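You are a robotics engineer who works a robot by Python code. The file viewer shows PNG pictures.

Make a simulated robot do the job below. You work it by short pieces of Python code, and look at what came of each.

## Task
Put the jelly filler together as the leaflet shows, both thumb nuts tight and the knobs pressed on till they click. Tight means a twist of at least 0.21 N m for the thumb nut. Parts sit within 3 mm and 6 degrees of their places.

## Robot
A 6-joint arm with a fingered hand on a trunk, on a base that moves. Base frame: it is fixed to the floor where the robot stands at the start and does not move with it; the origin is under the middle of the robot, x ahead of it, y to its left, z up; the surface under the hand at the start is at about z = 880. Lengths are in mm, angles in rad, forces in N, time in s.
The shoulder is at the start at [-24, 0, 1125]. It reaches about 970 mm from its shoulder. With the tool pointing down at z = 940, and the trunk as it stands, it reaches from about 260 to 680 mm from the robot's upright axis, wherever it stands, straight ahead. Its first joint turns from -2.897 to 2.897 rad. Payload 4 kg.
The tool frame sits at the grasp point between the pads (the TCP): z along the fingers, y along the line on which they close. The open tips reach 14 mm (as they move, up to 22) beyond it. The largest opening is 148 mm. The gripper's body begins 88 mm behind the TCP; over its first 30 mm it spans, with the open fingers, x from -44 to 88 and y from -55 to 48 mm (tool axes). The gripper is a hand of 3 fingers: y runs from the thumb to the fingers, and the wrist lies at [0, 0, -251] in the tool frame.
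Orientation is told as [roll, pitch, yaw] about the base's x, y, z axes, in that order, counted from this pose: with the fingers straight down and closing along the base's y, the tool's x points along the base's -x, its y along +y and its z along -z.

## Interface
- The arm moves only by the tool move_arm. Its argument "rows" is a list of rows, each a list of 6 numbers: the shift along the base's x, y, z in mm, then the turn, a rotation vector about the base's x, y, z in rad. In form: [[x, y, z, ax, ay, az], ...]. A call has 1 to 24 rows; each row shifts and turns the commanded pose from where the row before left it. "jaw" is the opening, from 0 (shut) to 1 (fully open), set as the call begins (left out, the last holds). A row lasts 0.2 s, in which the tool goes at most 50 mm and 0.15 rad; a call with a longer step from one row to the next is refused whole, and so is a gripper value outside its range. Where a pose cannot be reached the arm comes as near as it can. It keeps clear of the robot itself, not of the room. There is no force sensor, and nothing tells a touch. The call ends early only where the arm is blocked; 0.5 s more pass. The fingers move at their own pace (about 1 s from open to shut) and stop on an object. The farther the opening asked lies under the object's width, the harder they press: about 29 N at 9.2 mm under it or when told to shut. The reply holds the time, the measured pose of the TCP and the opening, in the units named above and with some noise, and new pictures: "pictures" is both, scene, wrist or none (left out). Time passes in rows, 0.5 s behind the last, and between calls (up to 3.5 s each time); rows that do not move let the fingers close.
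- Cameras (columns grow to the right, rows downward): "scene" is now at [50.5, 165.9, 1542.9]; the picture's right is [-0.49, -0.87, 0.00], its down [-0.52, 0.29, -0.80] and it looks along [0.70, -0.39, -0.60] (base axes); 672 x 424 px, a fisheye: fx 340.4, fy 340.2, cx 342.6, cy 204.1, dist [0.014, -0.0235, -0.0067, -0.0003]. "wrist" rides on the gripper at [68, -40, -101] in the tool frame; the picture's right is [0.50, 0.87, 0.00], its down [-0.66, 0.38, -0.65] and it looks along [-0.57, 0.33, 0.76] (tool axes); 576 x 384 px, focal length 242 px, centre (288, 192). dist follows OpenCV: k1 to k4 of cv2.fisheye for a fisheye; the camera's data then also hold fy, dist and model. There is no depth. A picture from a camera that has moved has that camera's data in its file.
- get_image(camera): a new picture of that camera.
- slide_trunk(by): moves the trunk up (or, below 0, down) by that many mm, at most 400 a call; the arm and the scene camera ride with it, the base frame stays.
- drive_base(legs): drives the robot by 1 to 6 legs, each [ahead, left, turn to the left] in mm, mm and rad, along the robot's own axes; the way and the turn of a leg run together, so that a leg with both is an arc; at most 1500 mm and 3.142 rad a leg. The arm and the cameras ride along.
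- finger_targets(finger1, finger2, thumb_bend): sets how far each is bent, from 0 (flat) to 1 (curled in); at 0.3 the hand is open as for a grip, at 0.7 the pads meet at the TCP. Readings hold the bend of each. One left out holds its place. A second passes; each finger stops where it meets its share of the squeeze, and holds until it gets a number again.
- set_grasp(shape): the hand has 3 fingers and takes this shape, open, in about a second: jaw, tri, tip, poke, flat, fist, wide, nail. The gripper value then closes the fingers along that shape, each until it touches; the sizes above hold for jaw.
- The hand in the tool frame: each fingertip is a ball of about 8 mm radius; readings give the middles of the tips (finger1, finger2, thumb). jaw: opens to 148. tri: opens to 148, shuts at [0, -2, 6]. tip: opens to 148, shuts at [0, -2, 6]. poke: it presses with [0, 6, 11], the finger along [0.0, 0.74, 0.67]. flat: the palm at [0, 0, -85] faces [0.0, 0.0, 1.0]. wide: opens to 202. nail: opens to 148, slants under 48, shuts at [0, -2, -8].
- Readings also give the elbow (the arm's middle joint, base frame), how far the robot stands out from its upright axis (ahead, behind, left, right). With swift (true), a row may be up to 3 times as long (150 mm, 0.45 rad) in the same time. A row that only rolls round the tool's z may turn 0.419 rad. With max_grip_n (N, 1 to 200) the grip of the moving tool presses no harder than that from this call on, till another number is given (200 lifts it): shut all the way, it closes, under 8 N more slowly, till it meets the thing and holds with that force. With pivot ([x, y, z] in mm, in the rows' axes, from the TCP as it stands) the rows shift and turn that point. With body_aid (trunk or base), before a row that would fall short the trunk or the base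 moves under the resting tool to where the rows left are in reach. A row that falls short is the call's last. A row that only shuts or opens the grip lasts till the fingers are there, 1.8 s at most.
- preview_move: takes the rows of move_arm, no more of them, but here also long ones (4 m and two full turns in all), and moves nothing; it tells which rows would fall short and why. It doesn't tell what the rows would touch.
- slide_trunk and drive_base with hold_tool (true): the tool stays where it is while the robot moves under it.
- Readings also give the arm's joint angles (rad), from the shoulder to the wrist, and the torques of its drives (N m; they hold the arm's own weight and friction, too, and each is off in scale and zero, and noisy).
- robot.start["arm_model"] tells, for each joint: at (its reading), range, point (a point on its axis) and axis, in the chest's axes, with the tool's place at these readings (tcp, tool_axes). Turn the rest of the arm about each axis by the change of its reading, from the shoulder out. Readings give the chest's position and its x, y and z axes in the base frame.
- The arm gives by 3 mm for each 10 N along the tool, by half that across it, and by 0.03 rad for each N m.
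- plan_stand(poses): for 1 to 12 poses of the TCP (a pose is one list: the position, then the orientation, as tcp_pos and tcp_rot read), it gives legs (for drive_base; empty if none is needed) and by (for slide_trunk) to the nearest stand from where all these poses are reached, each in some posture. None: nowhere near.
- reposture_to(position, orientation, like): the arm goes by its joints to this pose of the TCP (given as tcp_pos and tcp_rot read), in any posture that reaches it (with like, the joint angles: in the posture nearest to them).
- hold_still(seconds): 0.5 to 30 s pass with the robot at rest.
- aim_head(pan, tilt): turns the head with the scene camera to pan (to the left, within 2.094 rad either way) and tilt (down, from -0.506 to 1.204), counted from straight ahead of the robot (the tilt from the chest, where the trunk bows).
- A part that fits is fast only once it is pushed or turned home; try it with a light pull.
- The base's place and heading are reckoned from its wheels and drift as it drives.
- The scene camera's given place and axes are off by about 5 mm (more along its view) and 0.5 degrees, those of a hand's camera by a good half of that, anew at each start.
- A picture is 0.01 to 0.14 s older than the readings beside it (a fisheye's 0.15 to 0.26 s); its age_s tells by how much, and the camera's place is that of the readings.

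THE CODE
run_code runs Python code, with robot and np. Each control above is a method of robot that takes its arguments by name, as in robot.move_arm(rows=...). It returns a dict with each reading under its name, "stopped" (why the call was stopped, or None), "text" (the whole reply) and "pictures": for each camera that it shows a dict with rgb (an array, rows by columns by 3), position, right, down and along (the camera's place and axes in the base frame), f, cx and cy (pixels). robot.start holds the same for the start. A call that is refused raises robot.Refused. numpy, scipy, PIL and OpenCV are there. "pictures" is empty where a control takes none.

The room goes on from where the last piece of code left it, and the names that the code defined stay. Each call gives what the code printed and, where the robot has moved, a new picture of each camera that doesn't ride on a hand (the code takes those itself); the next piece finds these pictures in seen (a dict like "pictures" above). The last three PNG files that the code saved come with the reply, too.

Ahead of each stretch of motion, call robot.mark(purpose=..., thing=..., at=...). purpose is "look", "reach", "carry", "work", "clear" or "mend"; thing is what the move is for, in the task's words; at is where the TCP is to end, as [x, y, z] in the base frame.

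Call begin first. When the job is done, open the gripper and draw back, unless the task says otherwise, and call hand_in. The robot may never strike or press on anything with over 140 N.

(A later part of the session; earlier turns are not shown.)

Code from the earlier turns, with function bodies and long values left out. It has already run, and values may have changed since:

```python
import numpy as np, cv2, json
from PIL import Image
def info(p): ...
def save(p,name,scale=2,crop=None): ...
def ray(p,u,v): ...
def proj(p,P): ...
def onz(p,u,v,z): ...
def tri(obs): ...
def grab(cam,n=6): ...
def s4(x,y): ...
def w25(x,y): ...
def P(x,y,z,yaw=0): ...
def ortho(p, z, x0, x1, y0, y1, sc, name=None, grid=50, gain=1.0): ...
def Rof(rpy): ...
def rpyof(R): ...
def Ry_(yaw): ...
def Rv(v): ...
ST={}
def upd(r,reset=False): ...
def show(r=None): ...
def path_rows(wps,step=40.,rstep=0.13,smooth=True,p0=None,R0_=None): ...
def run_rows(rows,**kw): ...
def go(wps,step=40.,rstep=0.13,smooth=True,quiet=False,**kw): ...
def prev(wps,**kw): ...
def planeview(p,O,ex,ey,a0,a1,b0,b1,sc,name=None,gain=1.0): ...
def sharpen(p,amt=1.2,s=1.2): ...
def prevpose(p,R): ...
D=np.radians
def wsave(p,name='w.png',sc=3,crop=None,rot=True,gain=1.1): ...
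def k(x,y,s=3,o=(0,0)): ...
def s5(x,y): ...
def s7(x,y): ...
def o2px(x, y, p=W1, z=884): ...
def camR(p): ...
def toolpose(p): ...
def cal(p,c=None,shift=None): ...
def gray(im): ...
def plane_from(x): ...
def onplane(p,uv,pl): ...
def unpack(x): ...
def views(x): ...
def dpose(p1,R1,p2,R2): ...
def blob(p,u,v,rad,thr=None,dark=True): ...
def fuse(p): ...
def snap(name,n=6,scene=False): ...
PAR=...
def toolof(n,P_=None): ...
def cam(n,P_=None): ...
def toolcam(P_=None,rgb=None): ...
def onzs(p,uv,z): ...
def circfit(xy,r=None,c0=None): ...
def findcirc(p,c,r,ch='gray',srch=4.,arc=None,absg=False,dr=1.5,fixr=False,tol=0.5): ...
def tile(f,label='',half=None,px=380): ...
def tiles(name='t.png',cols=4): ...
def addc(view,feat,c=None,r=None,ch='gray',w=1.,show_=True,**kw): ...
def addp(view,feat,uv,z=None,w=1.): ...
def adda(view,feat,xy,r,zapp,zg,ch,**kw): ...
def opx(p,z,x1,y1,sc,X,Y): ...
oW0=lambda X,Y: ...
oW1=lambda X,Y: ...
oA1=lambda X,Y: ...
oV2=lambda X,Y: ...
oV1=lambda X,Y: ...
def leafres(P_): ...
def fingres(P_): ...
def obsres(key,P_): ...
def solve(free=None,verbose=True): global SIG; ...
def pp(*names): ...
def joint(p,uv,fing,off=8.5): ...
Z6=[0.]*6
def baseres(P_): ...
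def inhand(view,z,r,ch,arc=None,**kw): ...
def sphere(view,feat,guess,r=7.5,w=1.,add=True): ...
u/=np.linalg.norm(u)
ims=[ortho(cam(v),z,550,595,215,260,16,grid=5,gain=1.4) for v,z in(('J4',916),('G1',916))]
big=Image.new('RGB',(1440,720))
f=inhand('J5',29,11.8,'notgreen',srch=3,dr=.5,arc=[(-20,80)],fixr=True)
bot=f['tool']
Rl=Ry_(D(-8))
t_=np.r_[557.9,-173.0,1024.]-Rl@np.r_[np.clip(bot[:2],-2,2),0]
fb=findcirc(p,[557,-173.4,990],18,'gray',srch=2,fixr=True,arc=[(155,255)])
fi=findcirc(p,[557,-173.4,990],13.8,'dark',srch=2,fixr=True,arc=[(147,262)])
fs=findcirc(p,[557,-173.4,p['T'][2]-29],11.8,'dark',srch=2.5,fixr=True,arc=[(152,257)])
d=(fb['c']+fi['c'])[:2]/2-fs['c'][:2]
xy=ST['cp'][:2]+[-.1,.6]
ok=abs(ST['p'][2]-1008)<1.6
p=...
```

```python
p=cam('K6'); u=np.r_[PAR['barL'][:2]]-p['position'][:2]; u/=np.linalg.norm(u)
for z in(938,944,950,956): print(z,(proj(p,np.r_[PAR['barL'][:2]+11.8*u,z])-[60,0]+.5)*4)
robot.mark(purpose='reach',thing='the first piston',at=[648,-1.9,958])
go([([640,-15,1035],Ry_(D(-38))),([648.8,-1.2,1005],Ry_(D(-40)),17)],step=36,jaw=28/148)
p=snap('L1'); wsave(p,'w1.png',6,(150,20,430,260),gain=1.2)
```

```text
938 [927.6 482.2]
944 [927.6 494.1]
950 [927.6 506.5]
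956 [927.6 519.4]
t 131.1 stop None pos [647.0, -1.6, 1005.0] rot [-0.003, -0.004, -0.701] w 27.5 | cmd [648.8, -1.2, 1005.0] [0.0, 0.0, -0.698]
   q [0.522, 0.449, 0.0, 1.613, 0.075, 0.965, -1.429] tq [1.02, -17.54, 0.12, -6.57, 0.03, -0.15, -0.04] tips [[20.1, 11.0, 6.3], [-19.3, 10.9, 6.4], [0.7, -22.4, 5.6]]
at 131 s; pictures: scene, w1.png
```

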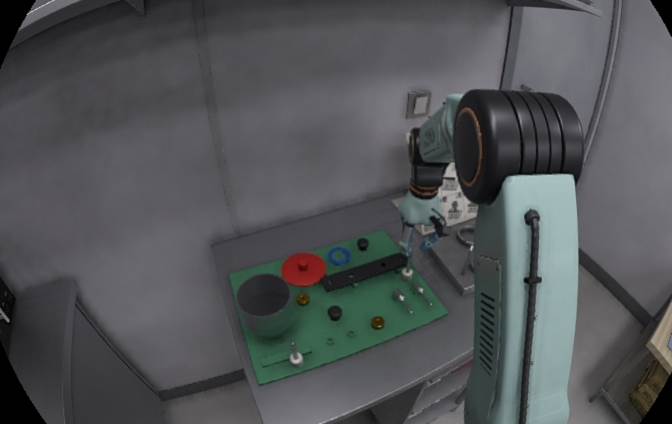

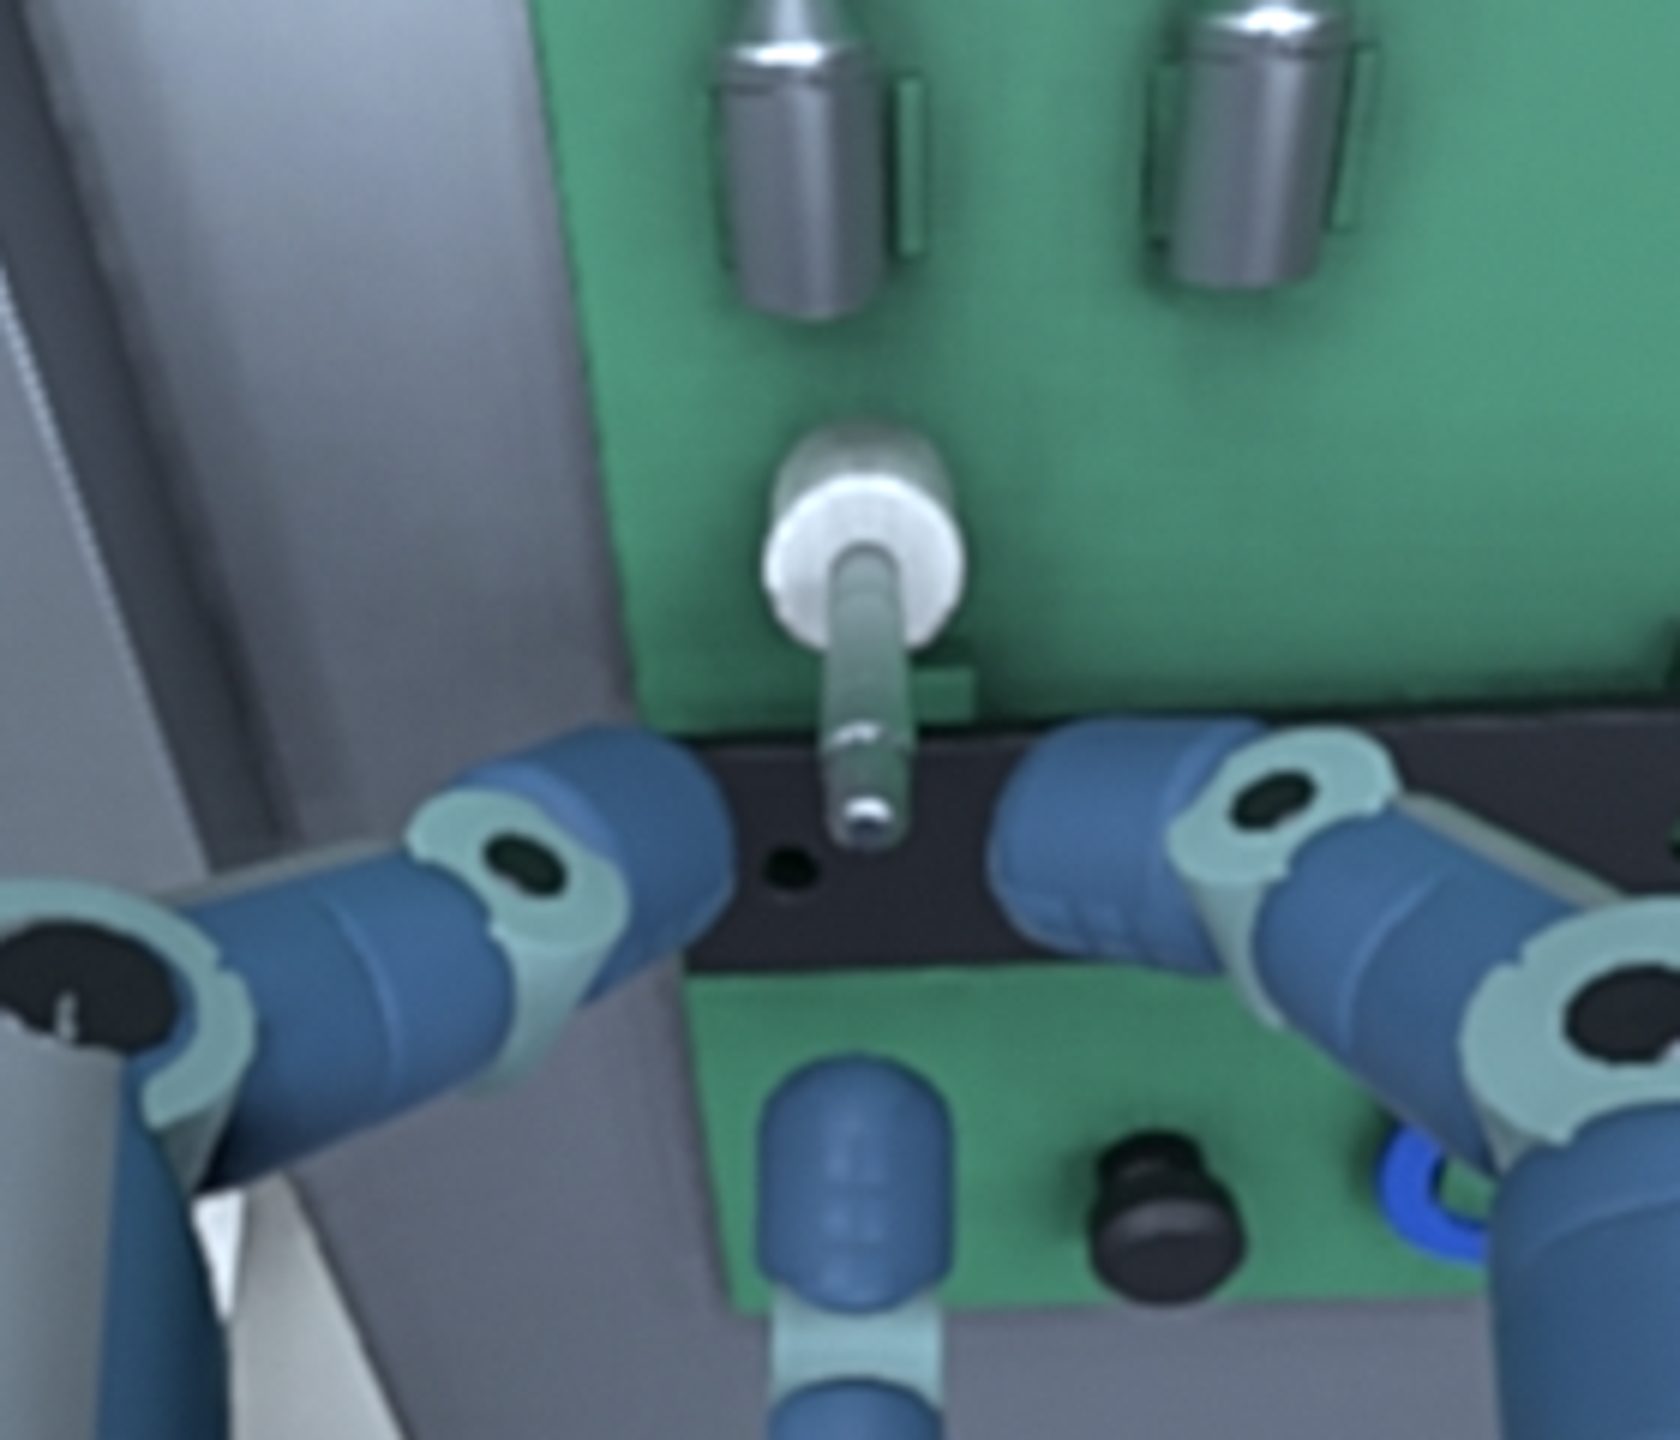

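```python
addc('L1','ph2',[648,-1.9,913],13,'gray',srch=4,dr=1,arc=[(25,320)])
addc('V2','ph2',ch='gray',srch=3,dr=1,arc=[(-180,-20)],w=.5); addc('A1','ph2',ch='gray',srch=4,dr=1,arc=[(-50,230)],w=.4); addc('K6','ph2',ch='gray',srch=4,dr=1,arc=[(-120,10),(80,130)],w=.3); addc('G1','ph2',ch='gray',srch=4,dr=1,arc=[(-40,220)],w=.3)
addp('L1','pist2top',k(868,826,6,(150,20)),w=.6)
solve(); pp('ph2','pist2top'); tiles(cols=5)
p=cam('L1'); c=PAR['ph2'][:2]; u=c-p['position'][:2]; u/=np.linalg.norm(u); n_=np.array([-u[1],u[0]])
for z in (889,913,940,962,975): print(z,[((proj(p,np.r_[c+o,z])-[150,20]+.5)*6).round() .tolist() for o in(-u*4.5,n_*4.5,-n_*4.5,-u*12.8)])
print(toolof('L1')[0]-ST['cp'])
```

```text
cost 151.3 worst [(1.0, ('V2', 'pist2top')), (0.7, ('W1', 'pist2top')), (0.7, ('V2', 'plFR')), (0.7, ('B5', 'bh3'))]
ph2       [647.27, -1.33, 914.12, 13.23] +- [0.4, 0.4, 0.7, 0.2]
pist2top  [647.81, -1.59, 976.05] +- [0.6, 0.5, 0.9]
889 [[862.0, 471.0], [893.0, 501.0], [832.0, 502.0], [862.0, 412.0]]
913 [[863.0, 536.0], [897.0, 568.0], [830.0, 570.0], [862.0, 474.0]]
940 [[864.0, 627.0], [902.0, 661.0], [828.0, 662.0], [863.0, 559.0]]
962 [[865.0, 717.0], [907.0, 753.0], [825.0, 755.0], [864.0, 646.0]]
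975 [[866.0, 780.0], [910.0, 818.0], [823.0, 819.0], [865.0, 706.0]]
[-1.5 -0.9  0.3]
at 131 s; pictures: t.png
```

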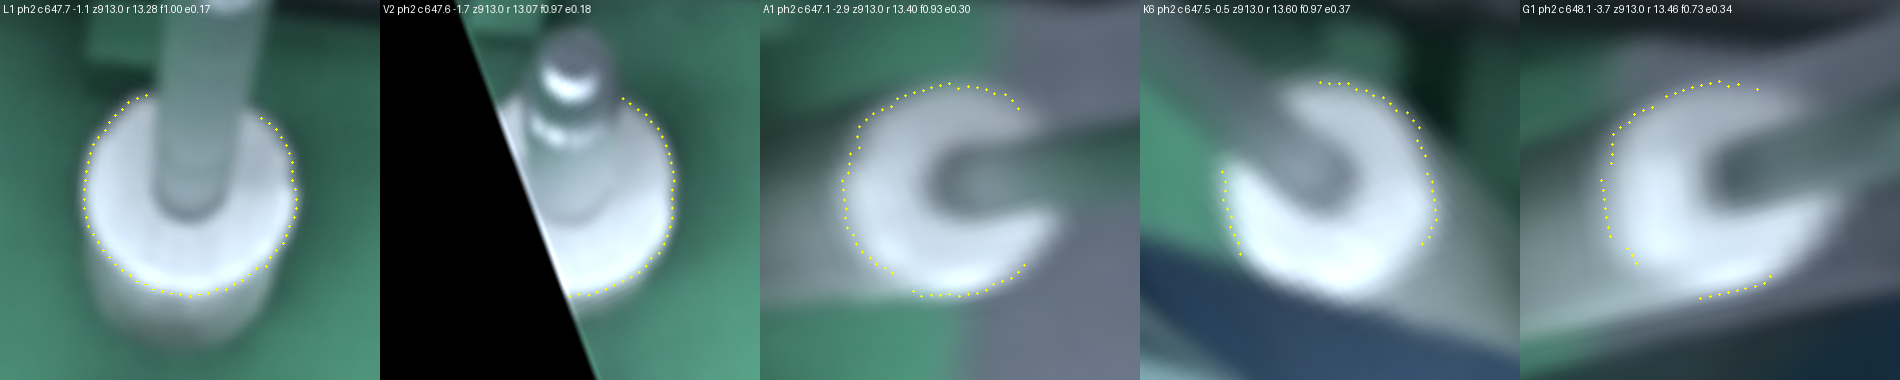

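```python
go([([648.7,-0.7,980],None,13),([648.7,-0.7,962],None,9)],smooth=False)
p=snap('L2'); print(toolof('L2')[0])
run_rows([Z6],jaw=3/148); show()
robot.mark(purpose='carry',thing='the first piston',at=[542.3,-262.3,1017])
go([([648.7,-0.7,970],None,8),([648.7,-0.7,1030],None,20)],smooth=False)
p=snap('L3'); wsave(p,'w1.png',7,(180,60,400,260),gain=1.2)
f=inhand('L3',48,13.2,'gray',srch=4,dr=.5,arc=[(-50,110)],fixr=True); print(f['tool'])
f=inhand('L2',48,13.2,'gray',srch=4,dr=.5,arc=[(-50,110)],fixr=True); print(f['tool']); tiles()
```

```text
t 132.2 stop None pos [646.3, -1.8, 961.4] rot [-0.003, -0.002, -0.701] w 27.5 | cmd [648.7, -0.7, 962.0] [0.0, 0.0, -0.698]
   q [0.517, 0.508, 0.0, 1.653, 0.08, 0.867, -1.433] tq [1.0, -17.79, -0.22, -5.95, -0.07, -0.18, -0.04] tips [[20.1, 11.0, 6.3], [-19.3, 10.9, 6.4], [0.7, -22.4, 5.6]]
[646.3  -1.7 961.7]
t 133.7 stop None pos [646.3, -1.8, 961.7] rot [-0.003, -0.004, -0.701] w 10.5 | cmd [648.7, -0.7, 962.0] [0.0, 0.0, -0.698]
   q [0.517, 0.506, 0.0, 1.653, 0.08, 0.866, -1.433] tq [0.81, -17.6, -0.15, -6.78, -0.02, -0.05, -0.03] tips [[8.6, 4.9, 4.4], [-7.5, 4.6, 3.1], [0.2, -10.2, 3.7]]
t 134.9 stop None pos [647.6, -2.2, 1029.8] rot [-0.003, -0.005, -0.701] w 10.5 | cmd [648.7, -0.7, 1030.0] [0.0, 0.0, -0.698]
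   q [0.525, 0.417, 0.0, 1.588, 0.073, 1.019, -1.428] tq [1.19, -16.23, -0.21, -7.42, -0.06, -0.04, -0.07] tips [[8.6, 4.9, 4.4], [-7.5, 4.6, 3.1], [0.2, -10.2, 3.7]]
[-0.9  0.1 48. ]
[-0.6  1.2 48. ]
at 135 s; pictures: scene, w1.png, t.png
```

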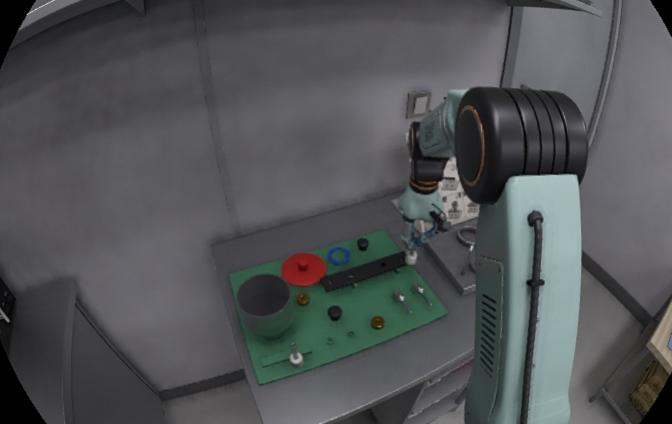

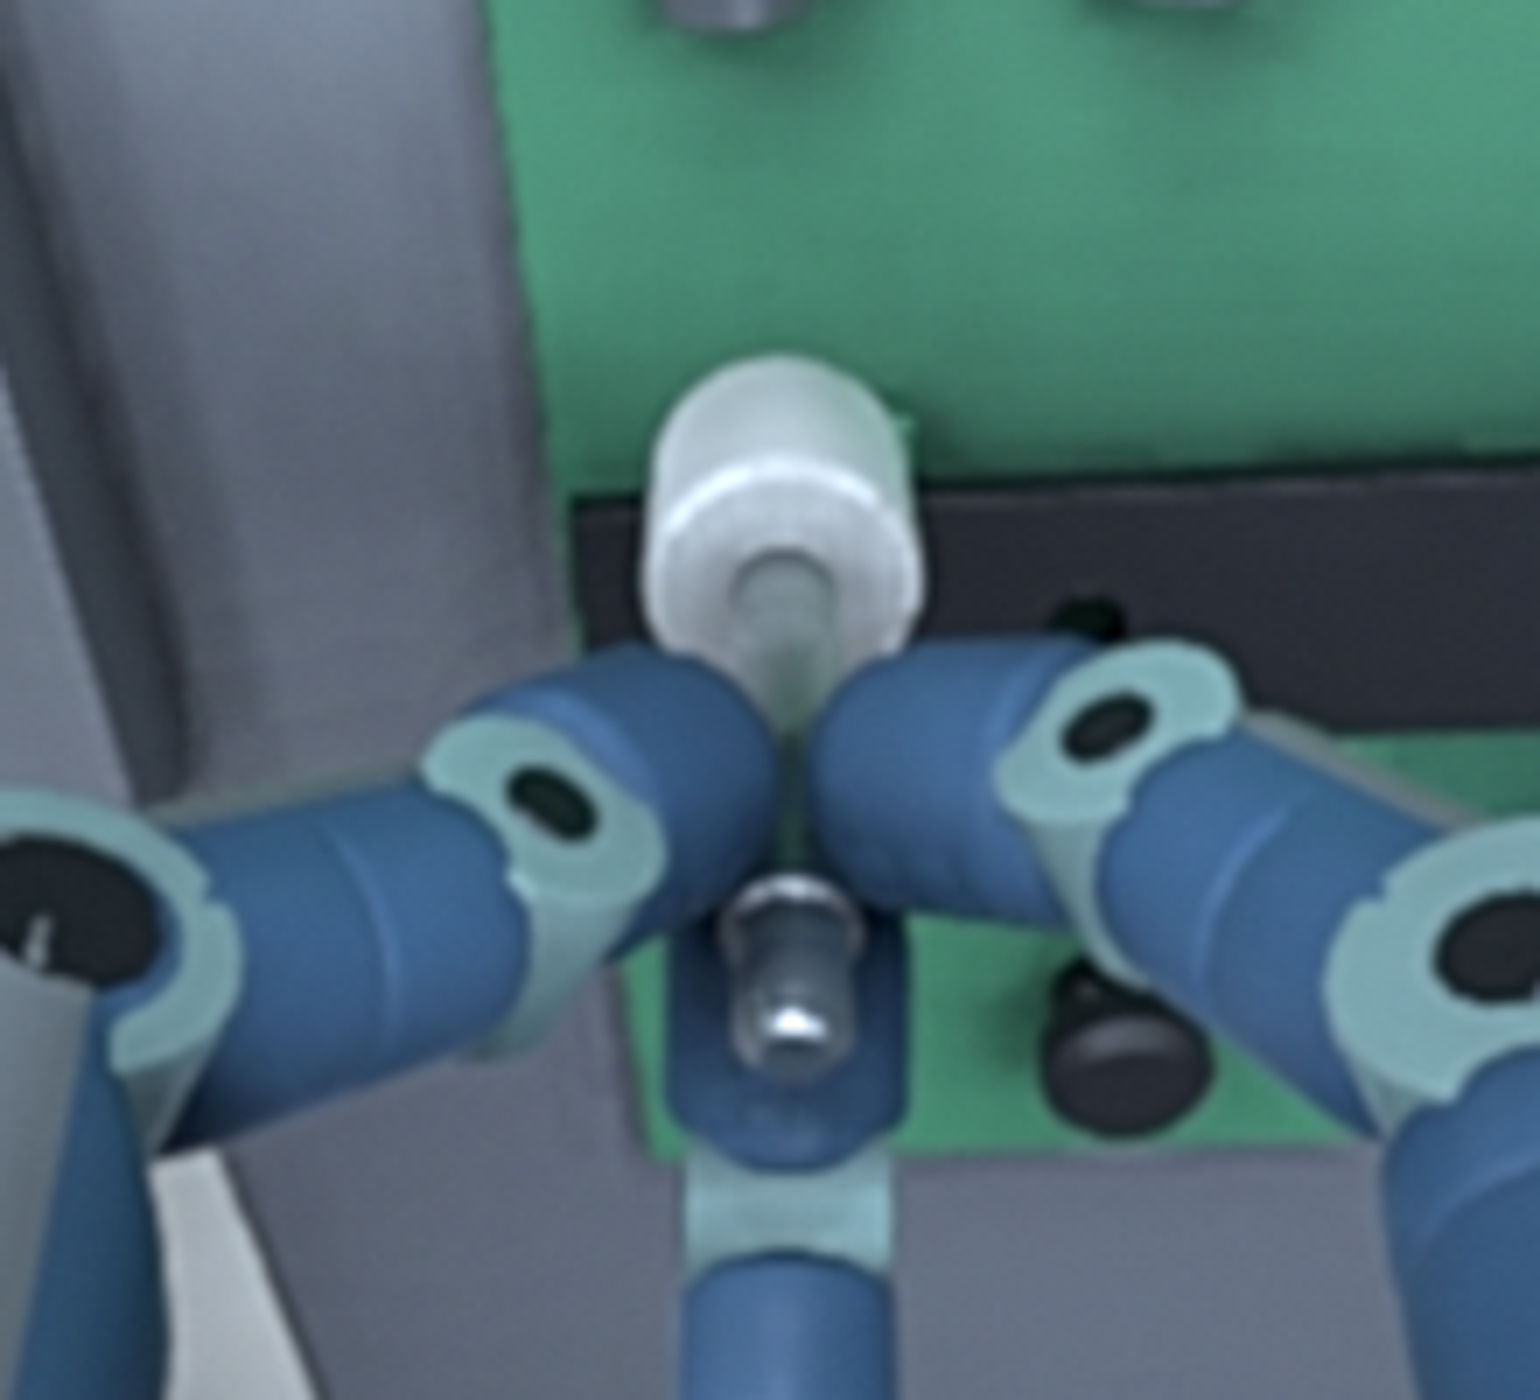

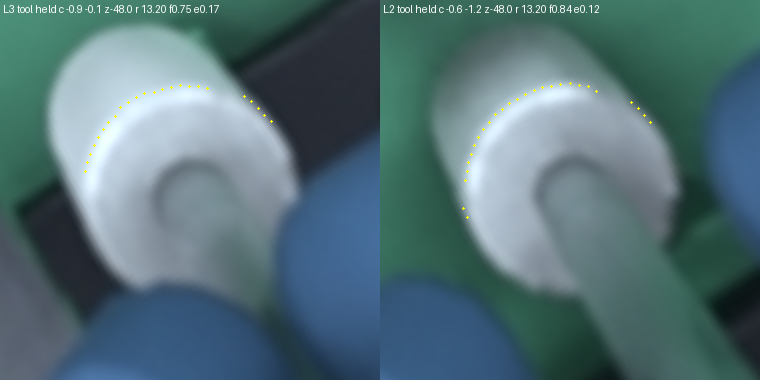

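```python
Rr=Ry_(D(-70)); t_=np.r_[543.2,-261.7,1067.]
robot.mark(purpose='carry',thing='the first piston',at=[542.3,-262.3,1017])
go([([640,-25,1075],Ry_(D(-43))),([590,-160,1097],Ry_(D(-58))),([546,-256,1092],Rr,35),(t_+[0,0,14],Rr,15),(t_,None,7)],step=40)
def pistalign(v,bar,azc):
    p=cam(v); c=PAR[bar][:2]
    fb=findcirc(p,np.r_[c,990],18,'gray',srch=2.5,fixr=True,arc=[(azc-80,azc+80)]); tile(fb,'rim')
    fi=findcirc(p,np.r_[c,990],13.8,'dark',srch=2.5,fixr=True,arc=[(azc-60,azc+60)]); tile(fi,'rim in')
    fs=findcirc(p,np.r_[c,p['T'][2]-47.7],13.2,'gray',srch=2.5,fixr=True,arc=[(azc-100,azc+100)]); tile(fs,'head top')
    f2=findcirc(p,np.r_[c,p['T'][2]-70],13.0,'gray',srch=2.5,fixr=True,arc=[(azc-70,azc+70)]); tile(f2,'head foot')
    print(fb['c'],fi['c'],fs['c'],f2['c']); tiles()
p=snap('M1'); wsave(p,'w1.png',7,(180,60,400,260),gain=1.1); print(toolof('M1')[0]); pistalign('M1','barR',140)
```

```text
t 137.9 stop None pos [540.9, -262.7, 1067.4] rot [-0.005, -0.002, -1.221] w 10.9 | cmd [543.2, -261.7, 1067.0] [0.0, 0.0, -1.222]
   q [0.995, 0.71, 0.0, 1.028, 0.108, 1.333, -1.365] tq [1.73, -20.37, 0.04, -7.9, -0.19, 0.03, -0.05] tips [[8.6, 4.9, 4.4], [-7.5, 4.6, 3.1], [0.2, -10.2, 3.7]]
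[ 541.  -263.  1067.5]
[ 542.2 -262.5  990. ] [ 542.5 -261.9  990. ] [ 540.8 -264.2 1019.8] [ 540.4 -264.2  997.5]
at 138 s; pictures: scene, w1.png, t.png
```

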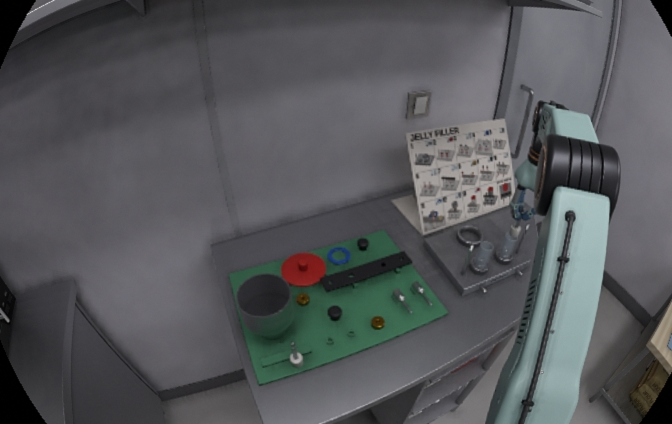

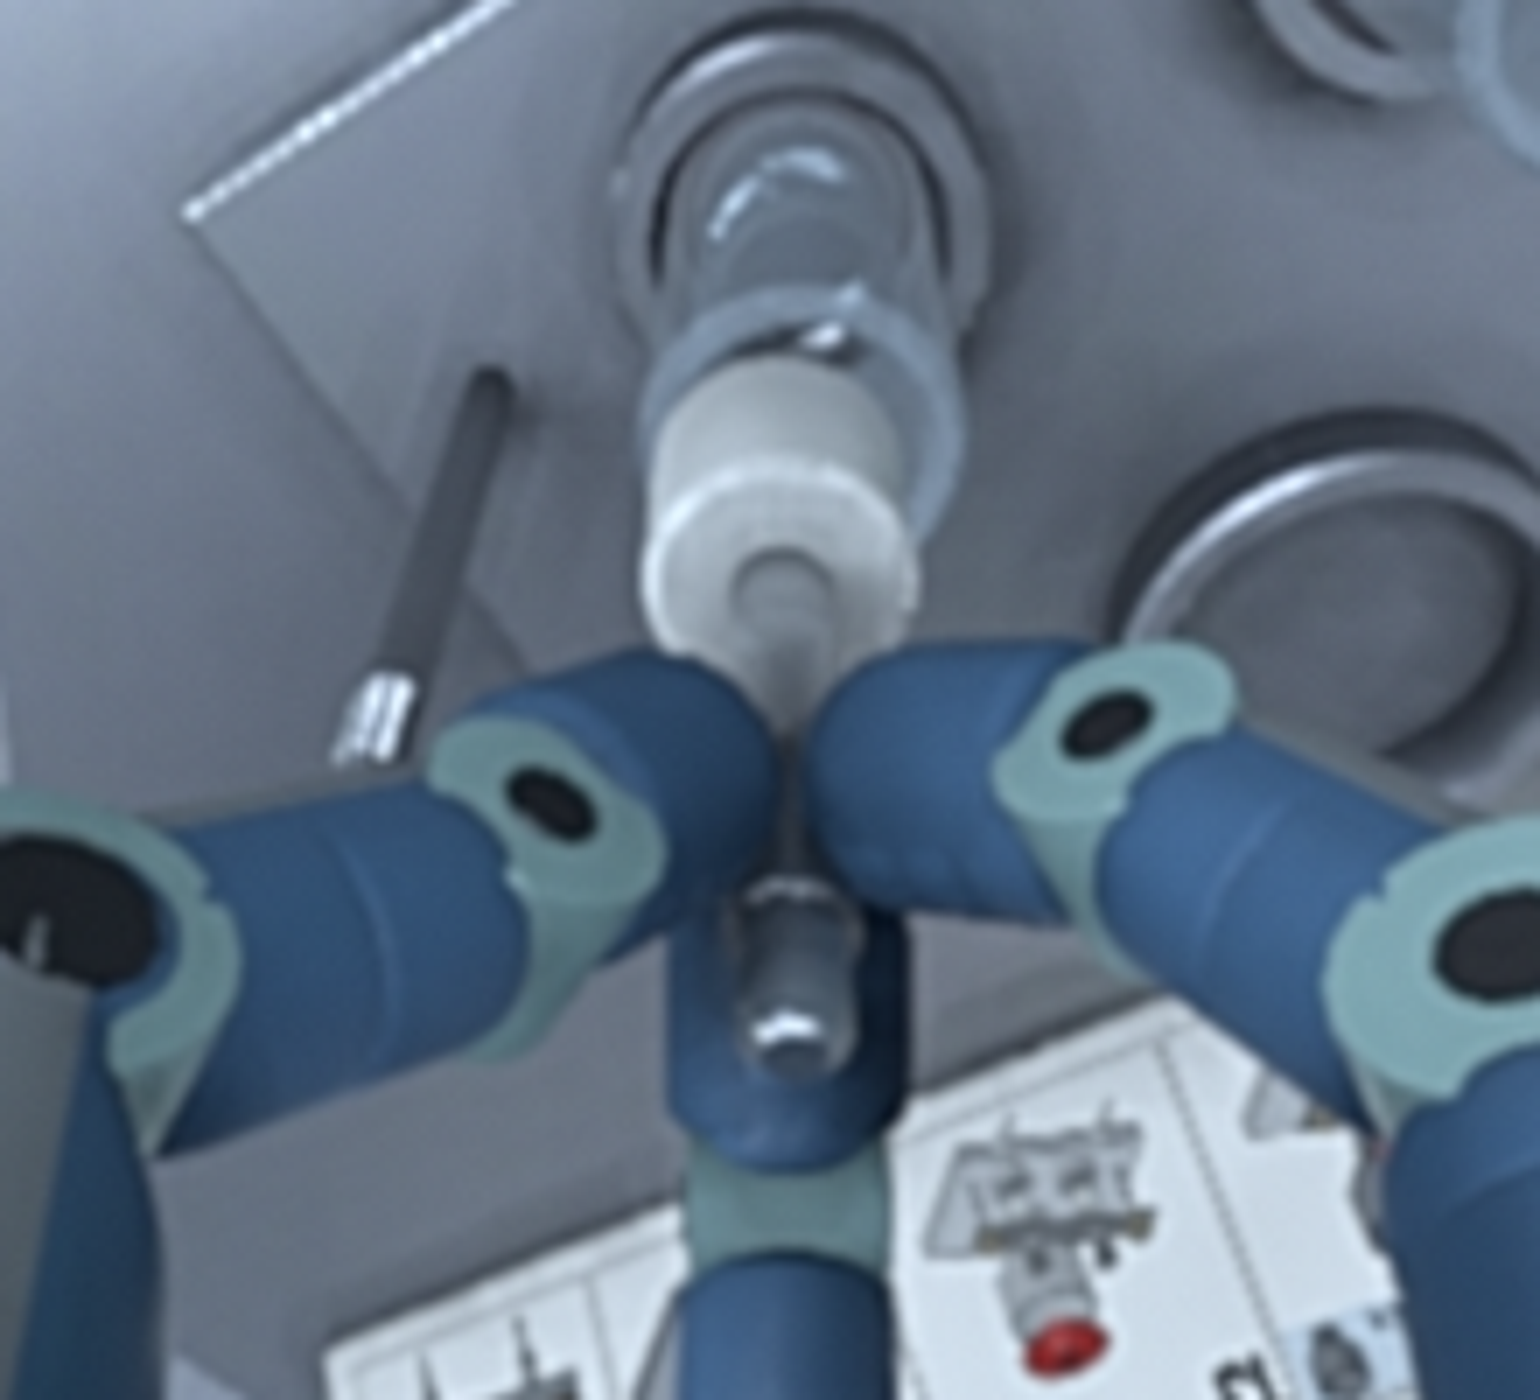

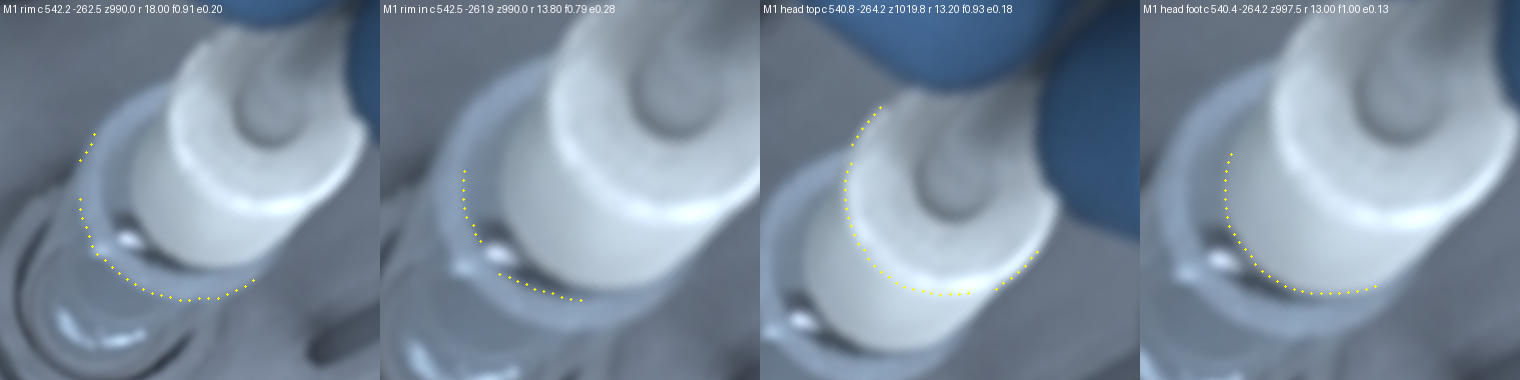

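```python
xy=ST['cp'][:2]+[1.7,1.9]
go([(np.r_[xy,1065.5],None,3),(np.r_[xy,1053],None,2.5)],smooth=False)
p=snap('M2'); wsave(p,'w1.png',7,(180,60,400,260),gain=1.1); print(toolof('M2')[0])
```

```text
t 139.4 stop None pos [544.4, -262.3, 1054.2] rot [-0.005, -0.002, -1.221] w 10.8 | cmd [544.9, -259.8, 1053.0] [0.0, 0.0, -1.222]
   q [0.988, 0.716, 0.0, 1.058, 0.108, 1.297, -1.36] tq [2.28, -21.24, -0.07, -7.92, -0.12, -0.12, -0.1] tips [[8.6, 4.9, 4.4], [-7.5, 4.6, 3.1], [0.2, -10.2, 3.7]]
[ 544.3 -261.7 1053.8]
at 139 s; pictures: scene, w1.png
```

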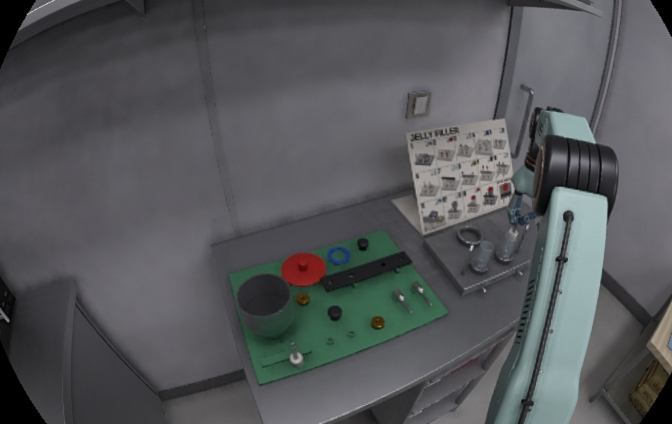

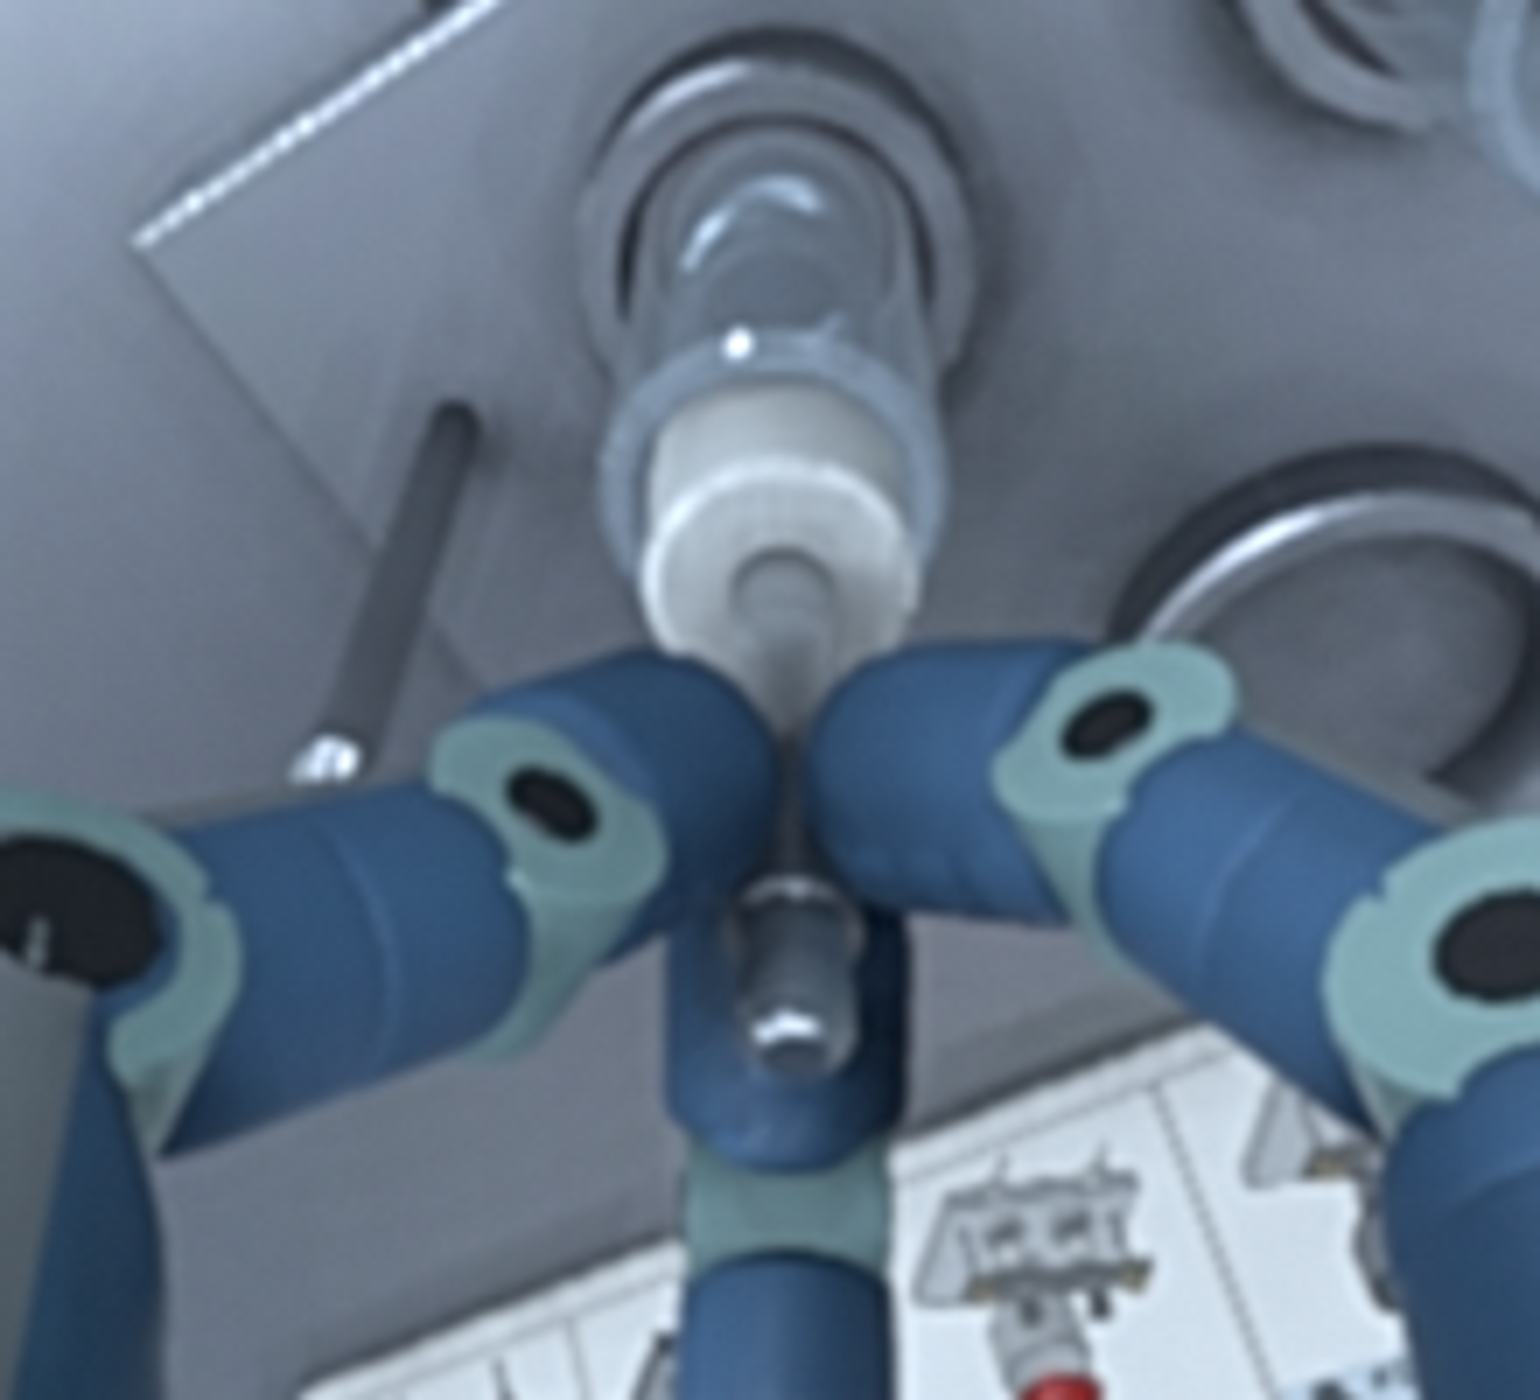

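```python
xy=ST['cp'][:2]+[-.7,0]
go([(np.r_[xy,1025],None,7),(np.r_[xy,1015],None,4)],smooth=False)
p=snap('M3'); wsave(p,'w1.png',6,(160,60,420,260),gain=1.1); print(toolof('M3')[0])
```

```text
t 141.3 stop None pos [543.9, -261.1, 1015.7] rot [-0.005, -0.002, -1.221] w 10.5 | cmd [544.2, -259.8, 1015.0] [0.0, 0.0, -1.222]
   q [0.983, 0.74, 0.0, 1.122, 0.112, 1.208, -1.365] tq [2.34, -20.77, -0.26, -7.2, -0.1, -0.13, -0.05] tips [[8.6, 4.9, 4.4], [-7.5, 4.6, 3.1], [0.2, -10.2, 3.7]]
[ 543.4 -261.3 1015.9]
at 141 s; pictures: scene, w1.png
```

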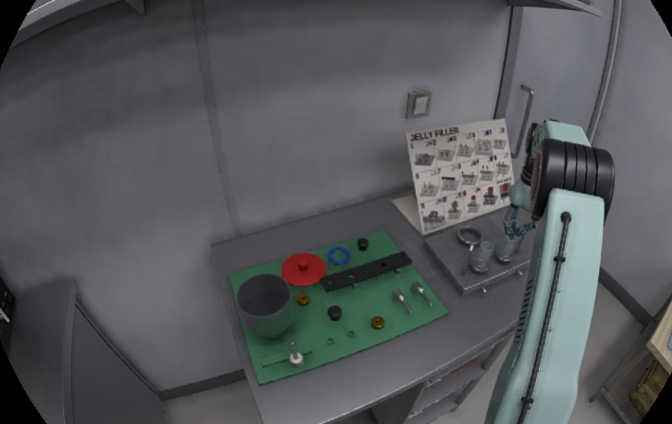

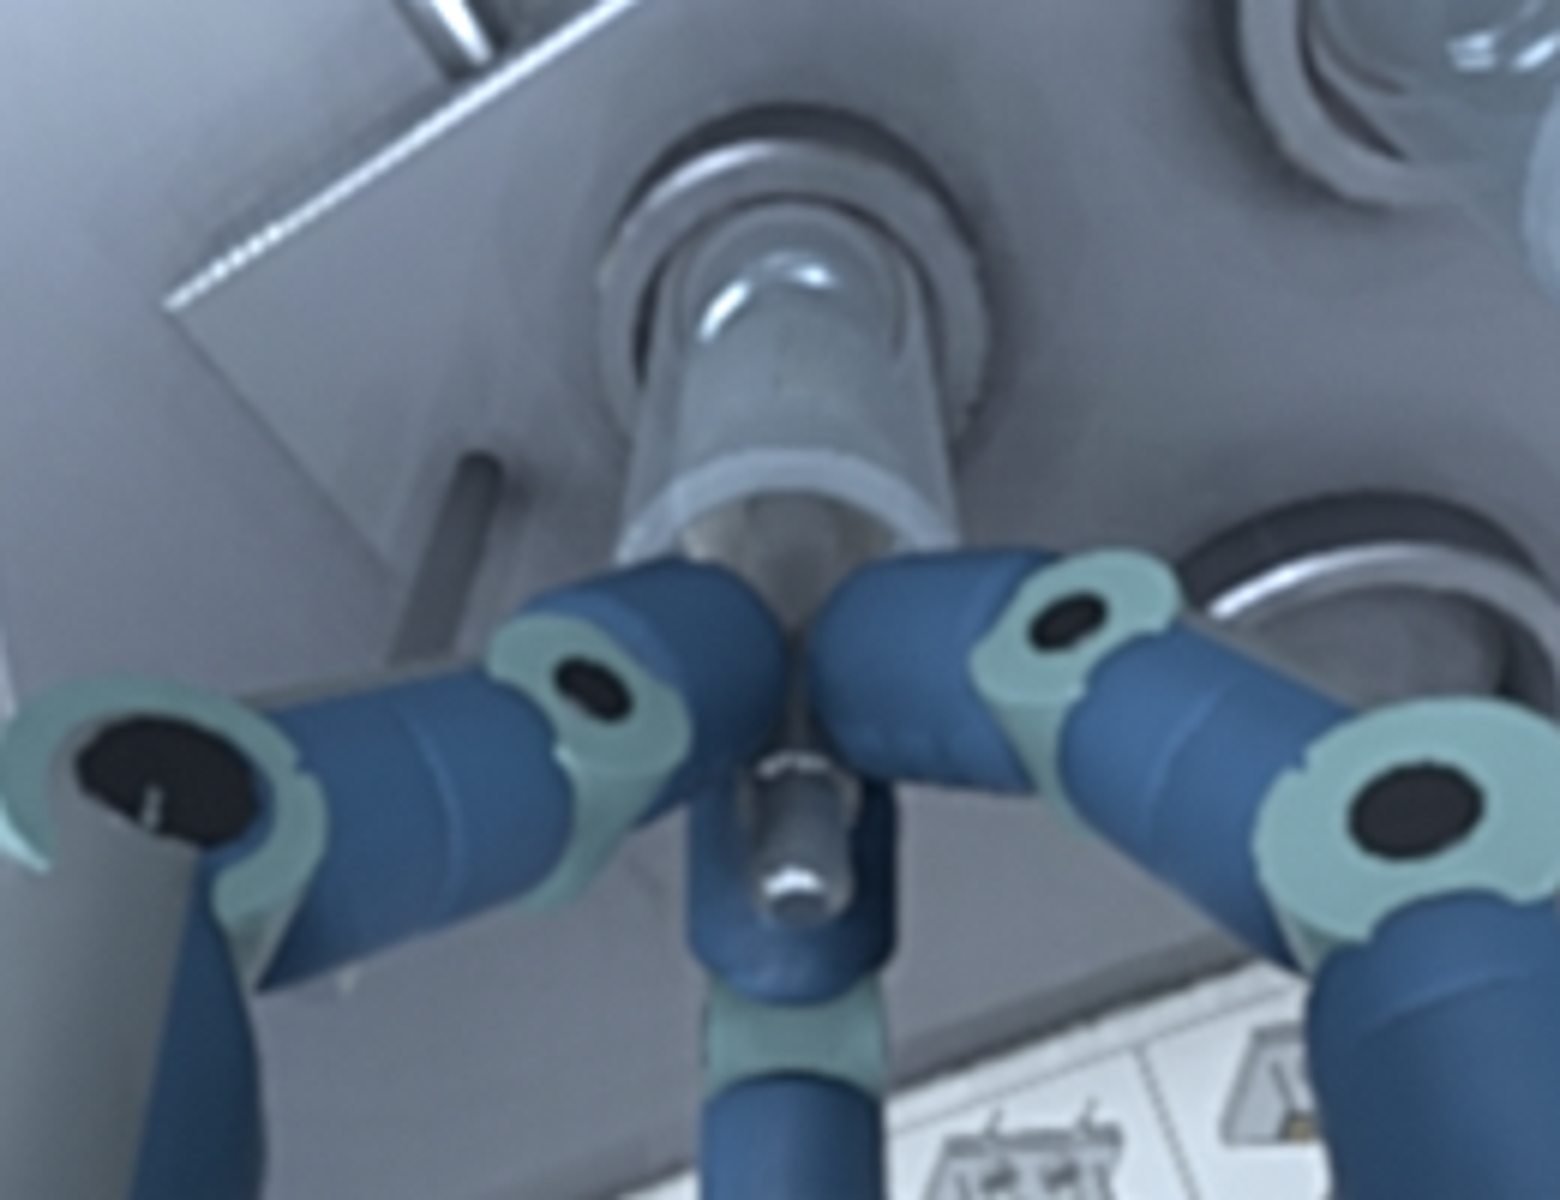

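```python
robot.mark(purpose='clear',thing='the first piston',at=[543,-262,1065])
run_rows([Z6],jaw=28/148); show()
p=snap('M4'); wsave(p,'w2.png',6,(160,60,420,260),gain=1.1)
go([([543.5,-260.5,1065],None)],step=17)
p=snap('M5'); wsave(p,'w1.png',6,(160,30,420,230),gain=1.1)
```

```text
t 142.4 stop None pos [543.9, -261.1, 1015.4] rot [-0.005, -0.002, -1.221] w 28.3 | cmd [544.2, -259.8, 1015.0] [0.0, 0.0, -1.222]
   q [0.983, 0.74, 0.0, 1.122, 0.112, 1.208, -1.365] tq [2.26, -21.09, -0.01, -7.41, -0.11, -0.07, -0.05] tips [[18.6, 10.7, 6.1], [-19.6, 10.9, 5.7], [0.3, -22.8, 5.7]]
t 143.5 stop None pos [541.0, -262.0, 1065.8] rot [-0.005, -0.003, -1.221] w 28.1 | cmd [543.5, -260.5, 1065.0] [0.0, 0.0, -1.222]
   q [0.993, 0.705, 0.0, 1.042, 0.108, 1.323, -1.363] tq [2.09, -20.29, -0.21, -7.38, -0.07, 0.08, -0.07] tips [[18.6, 10.7, 6.1], [-19.6, 10.9, 5.7], [-0.3, -21.3, 5.6]]
at 144 s; pictures: scene, w2.png, w1.png
```

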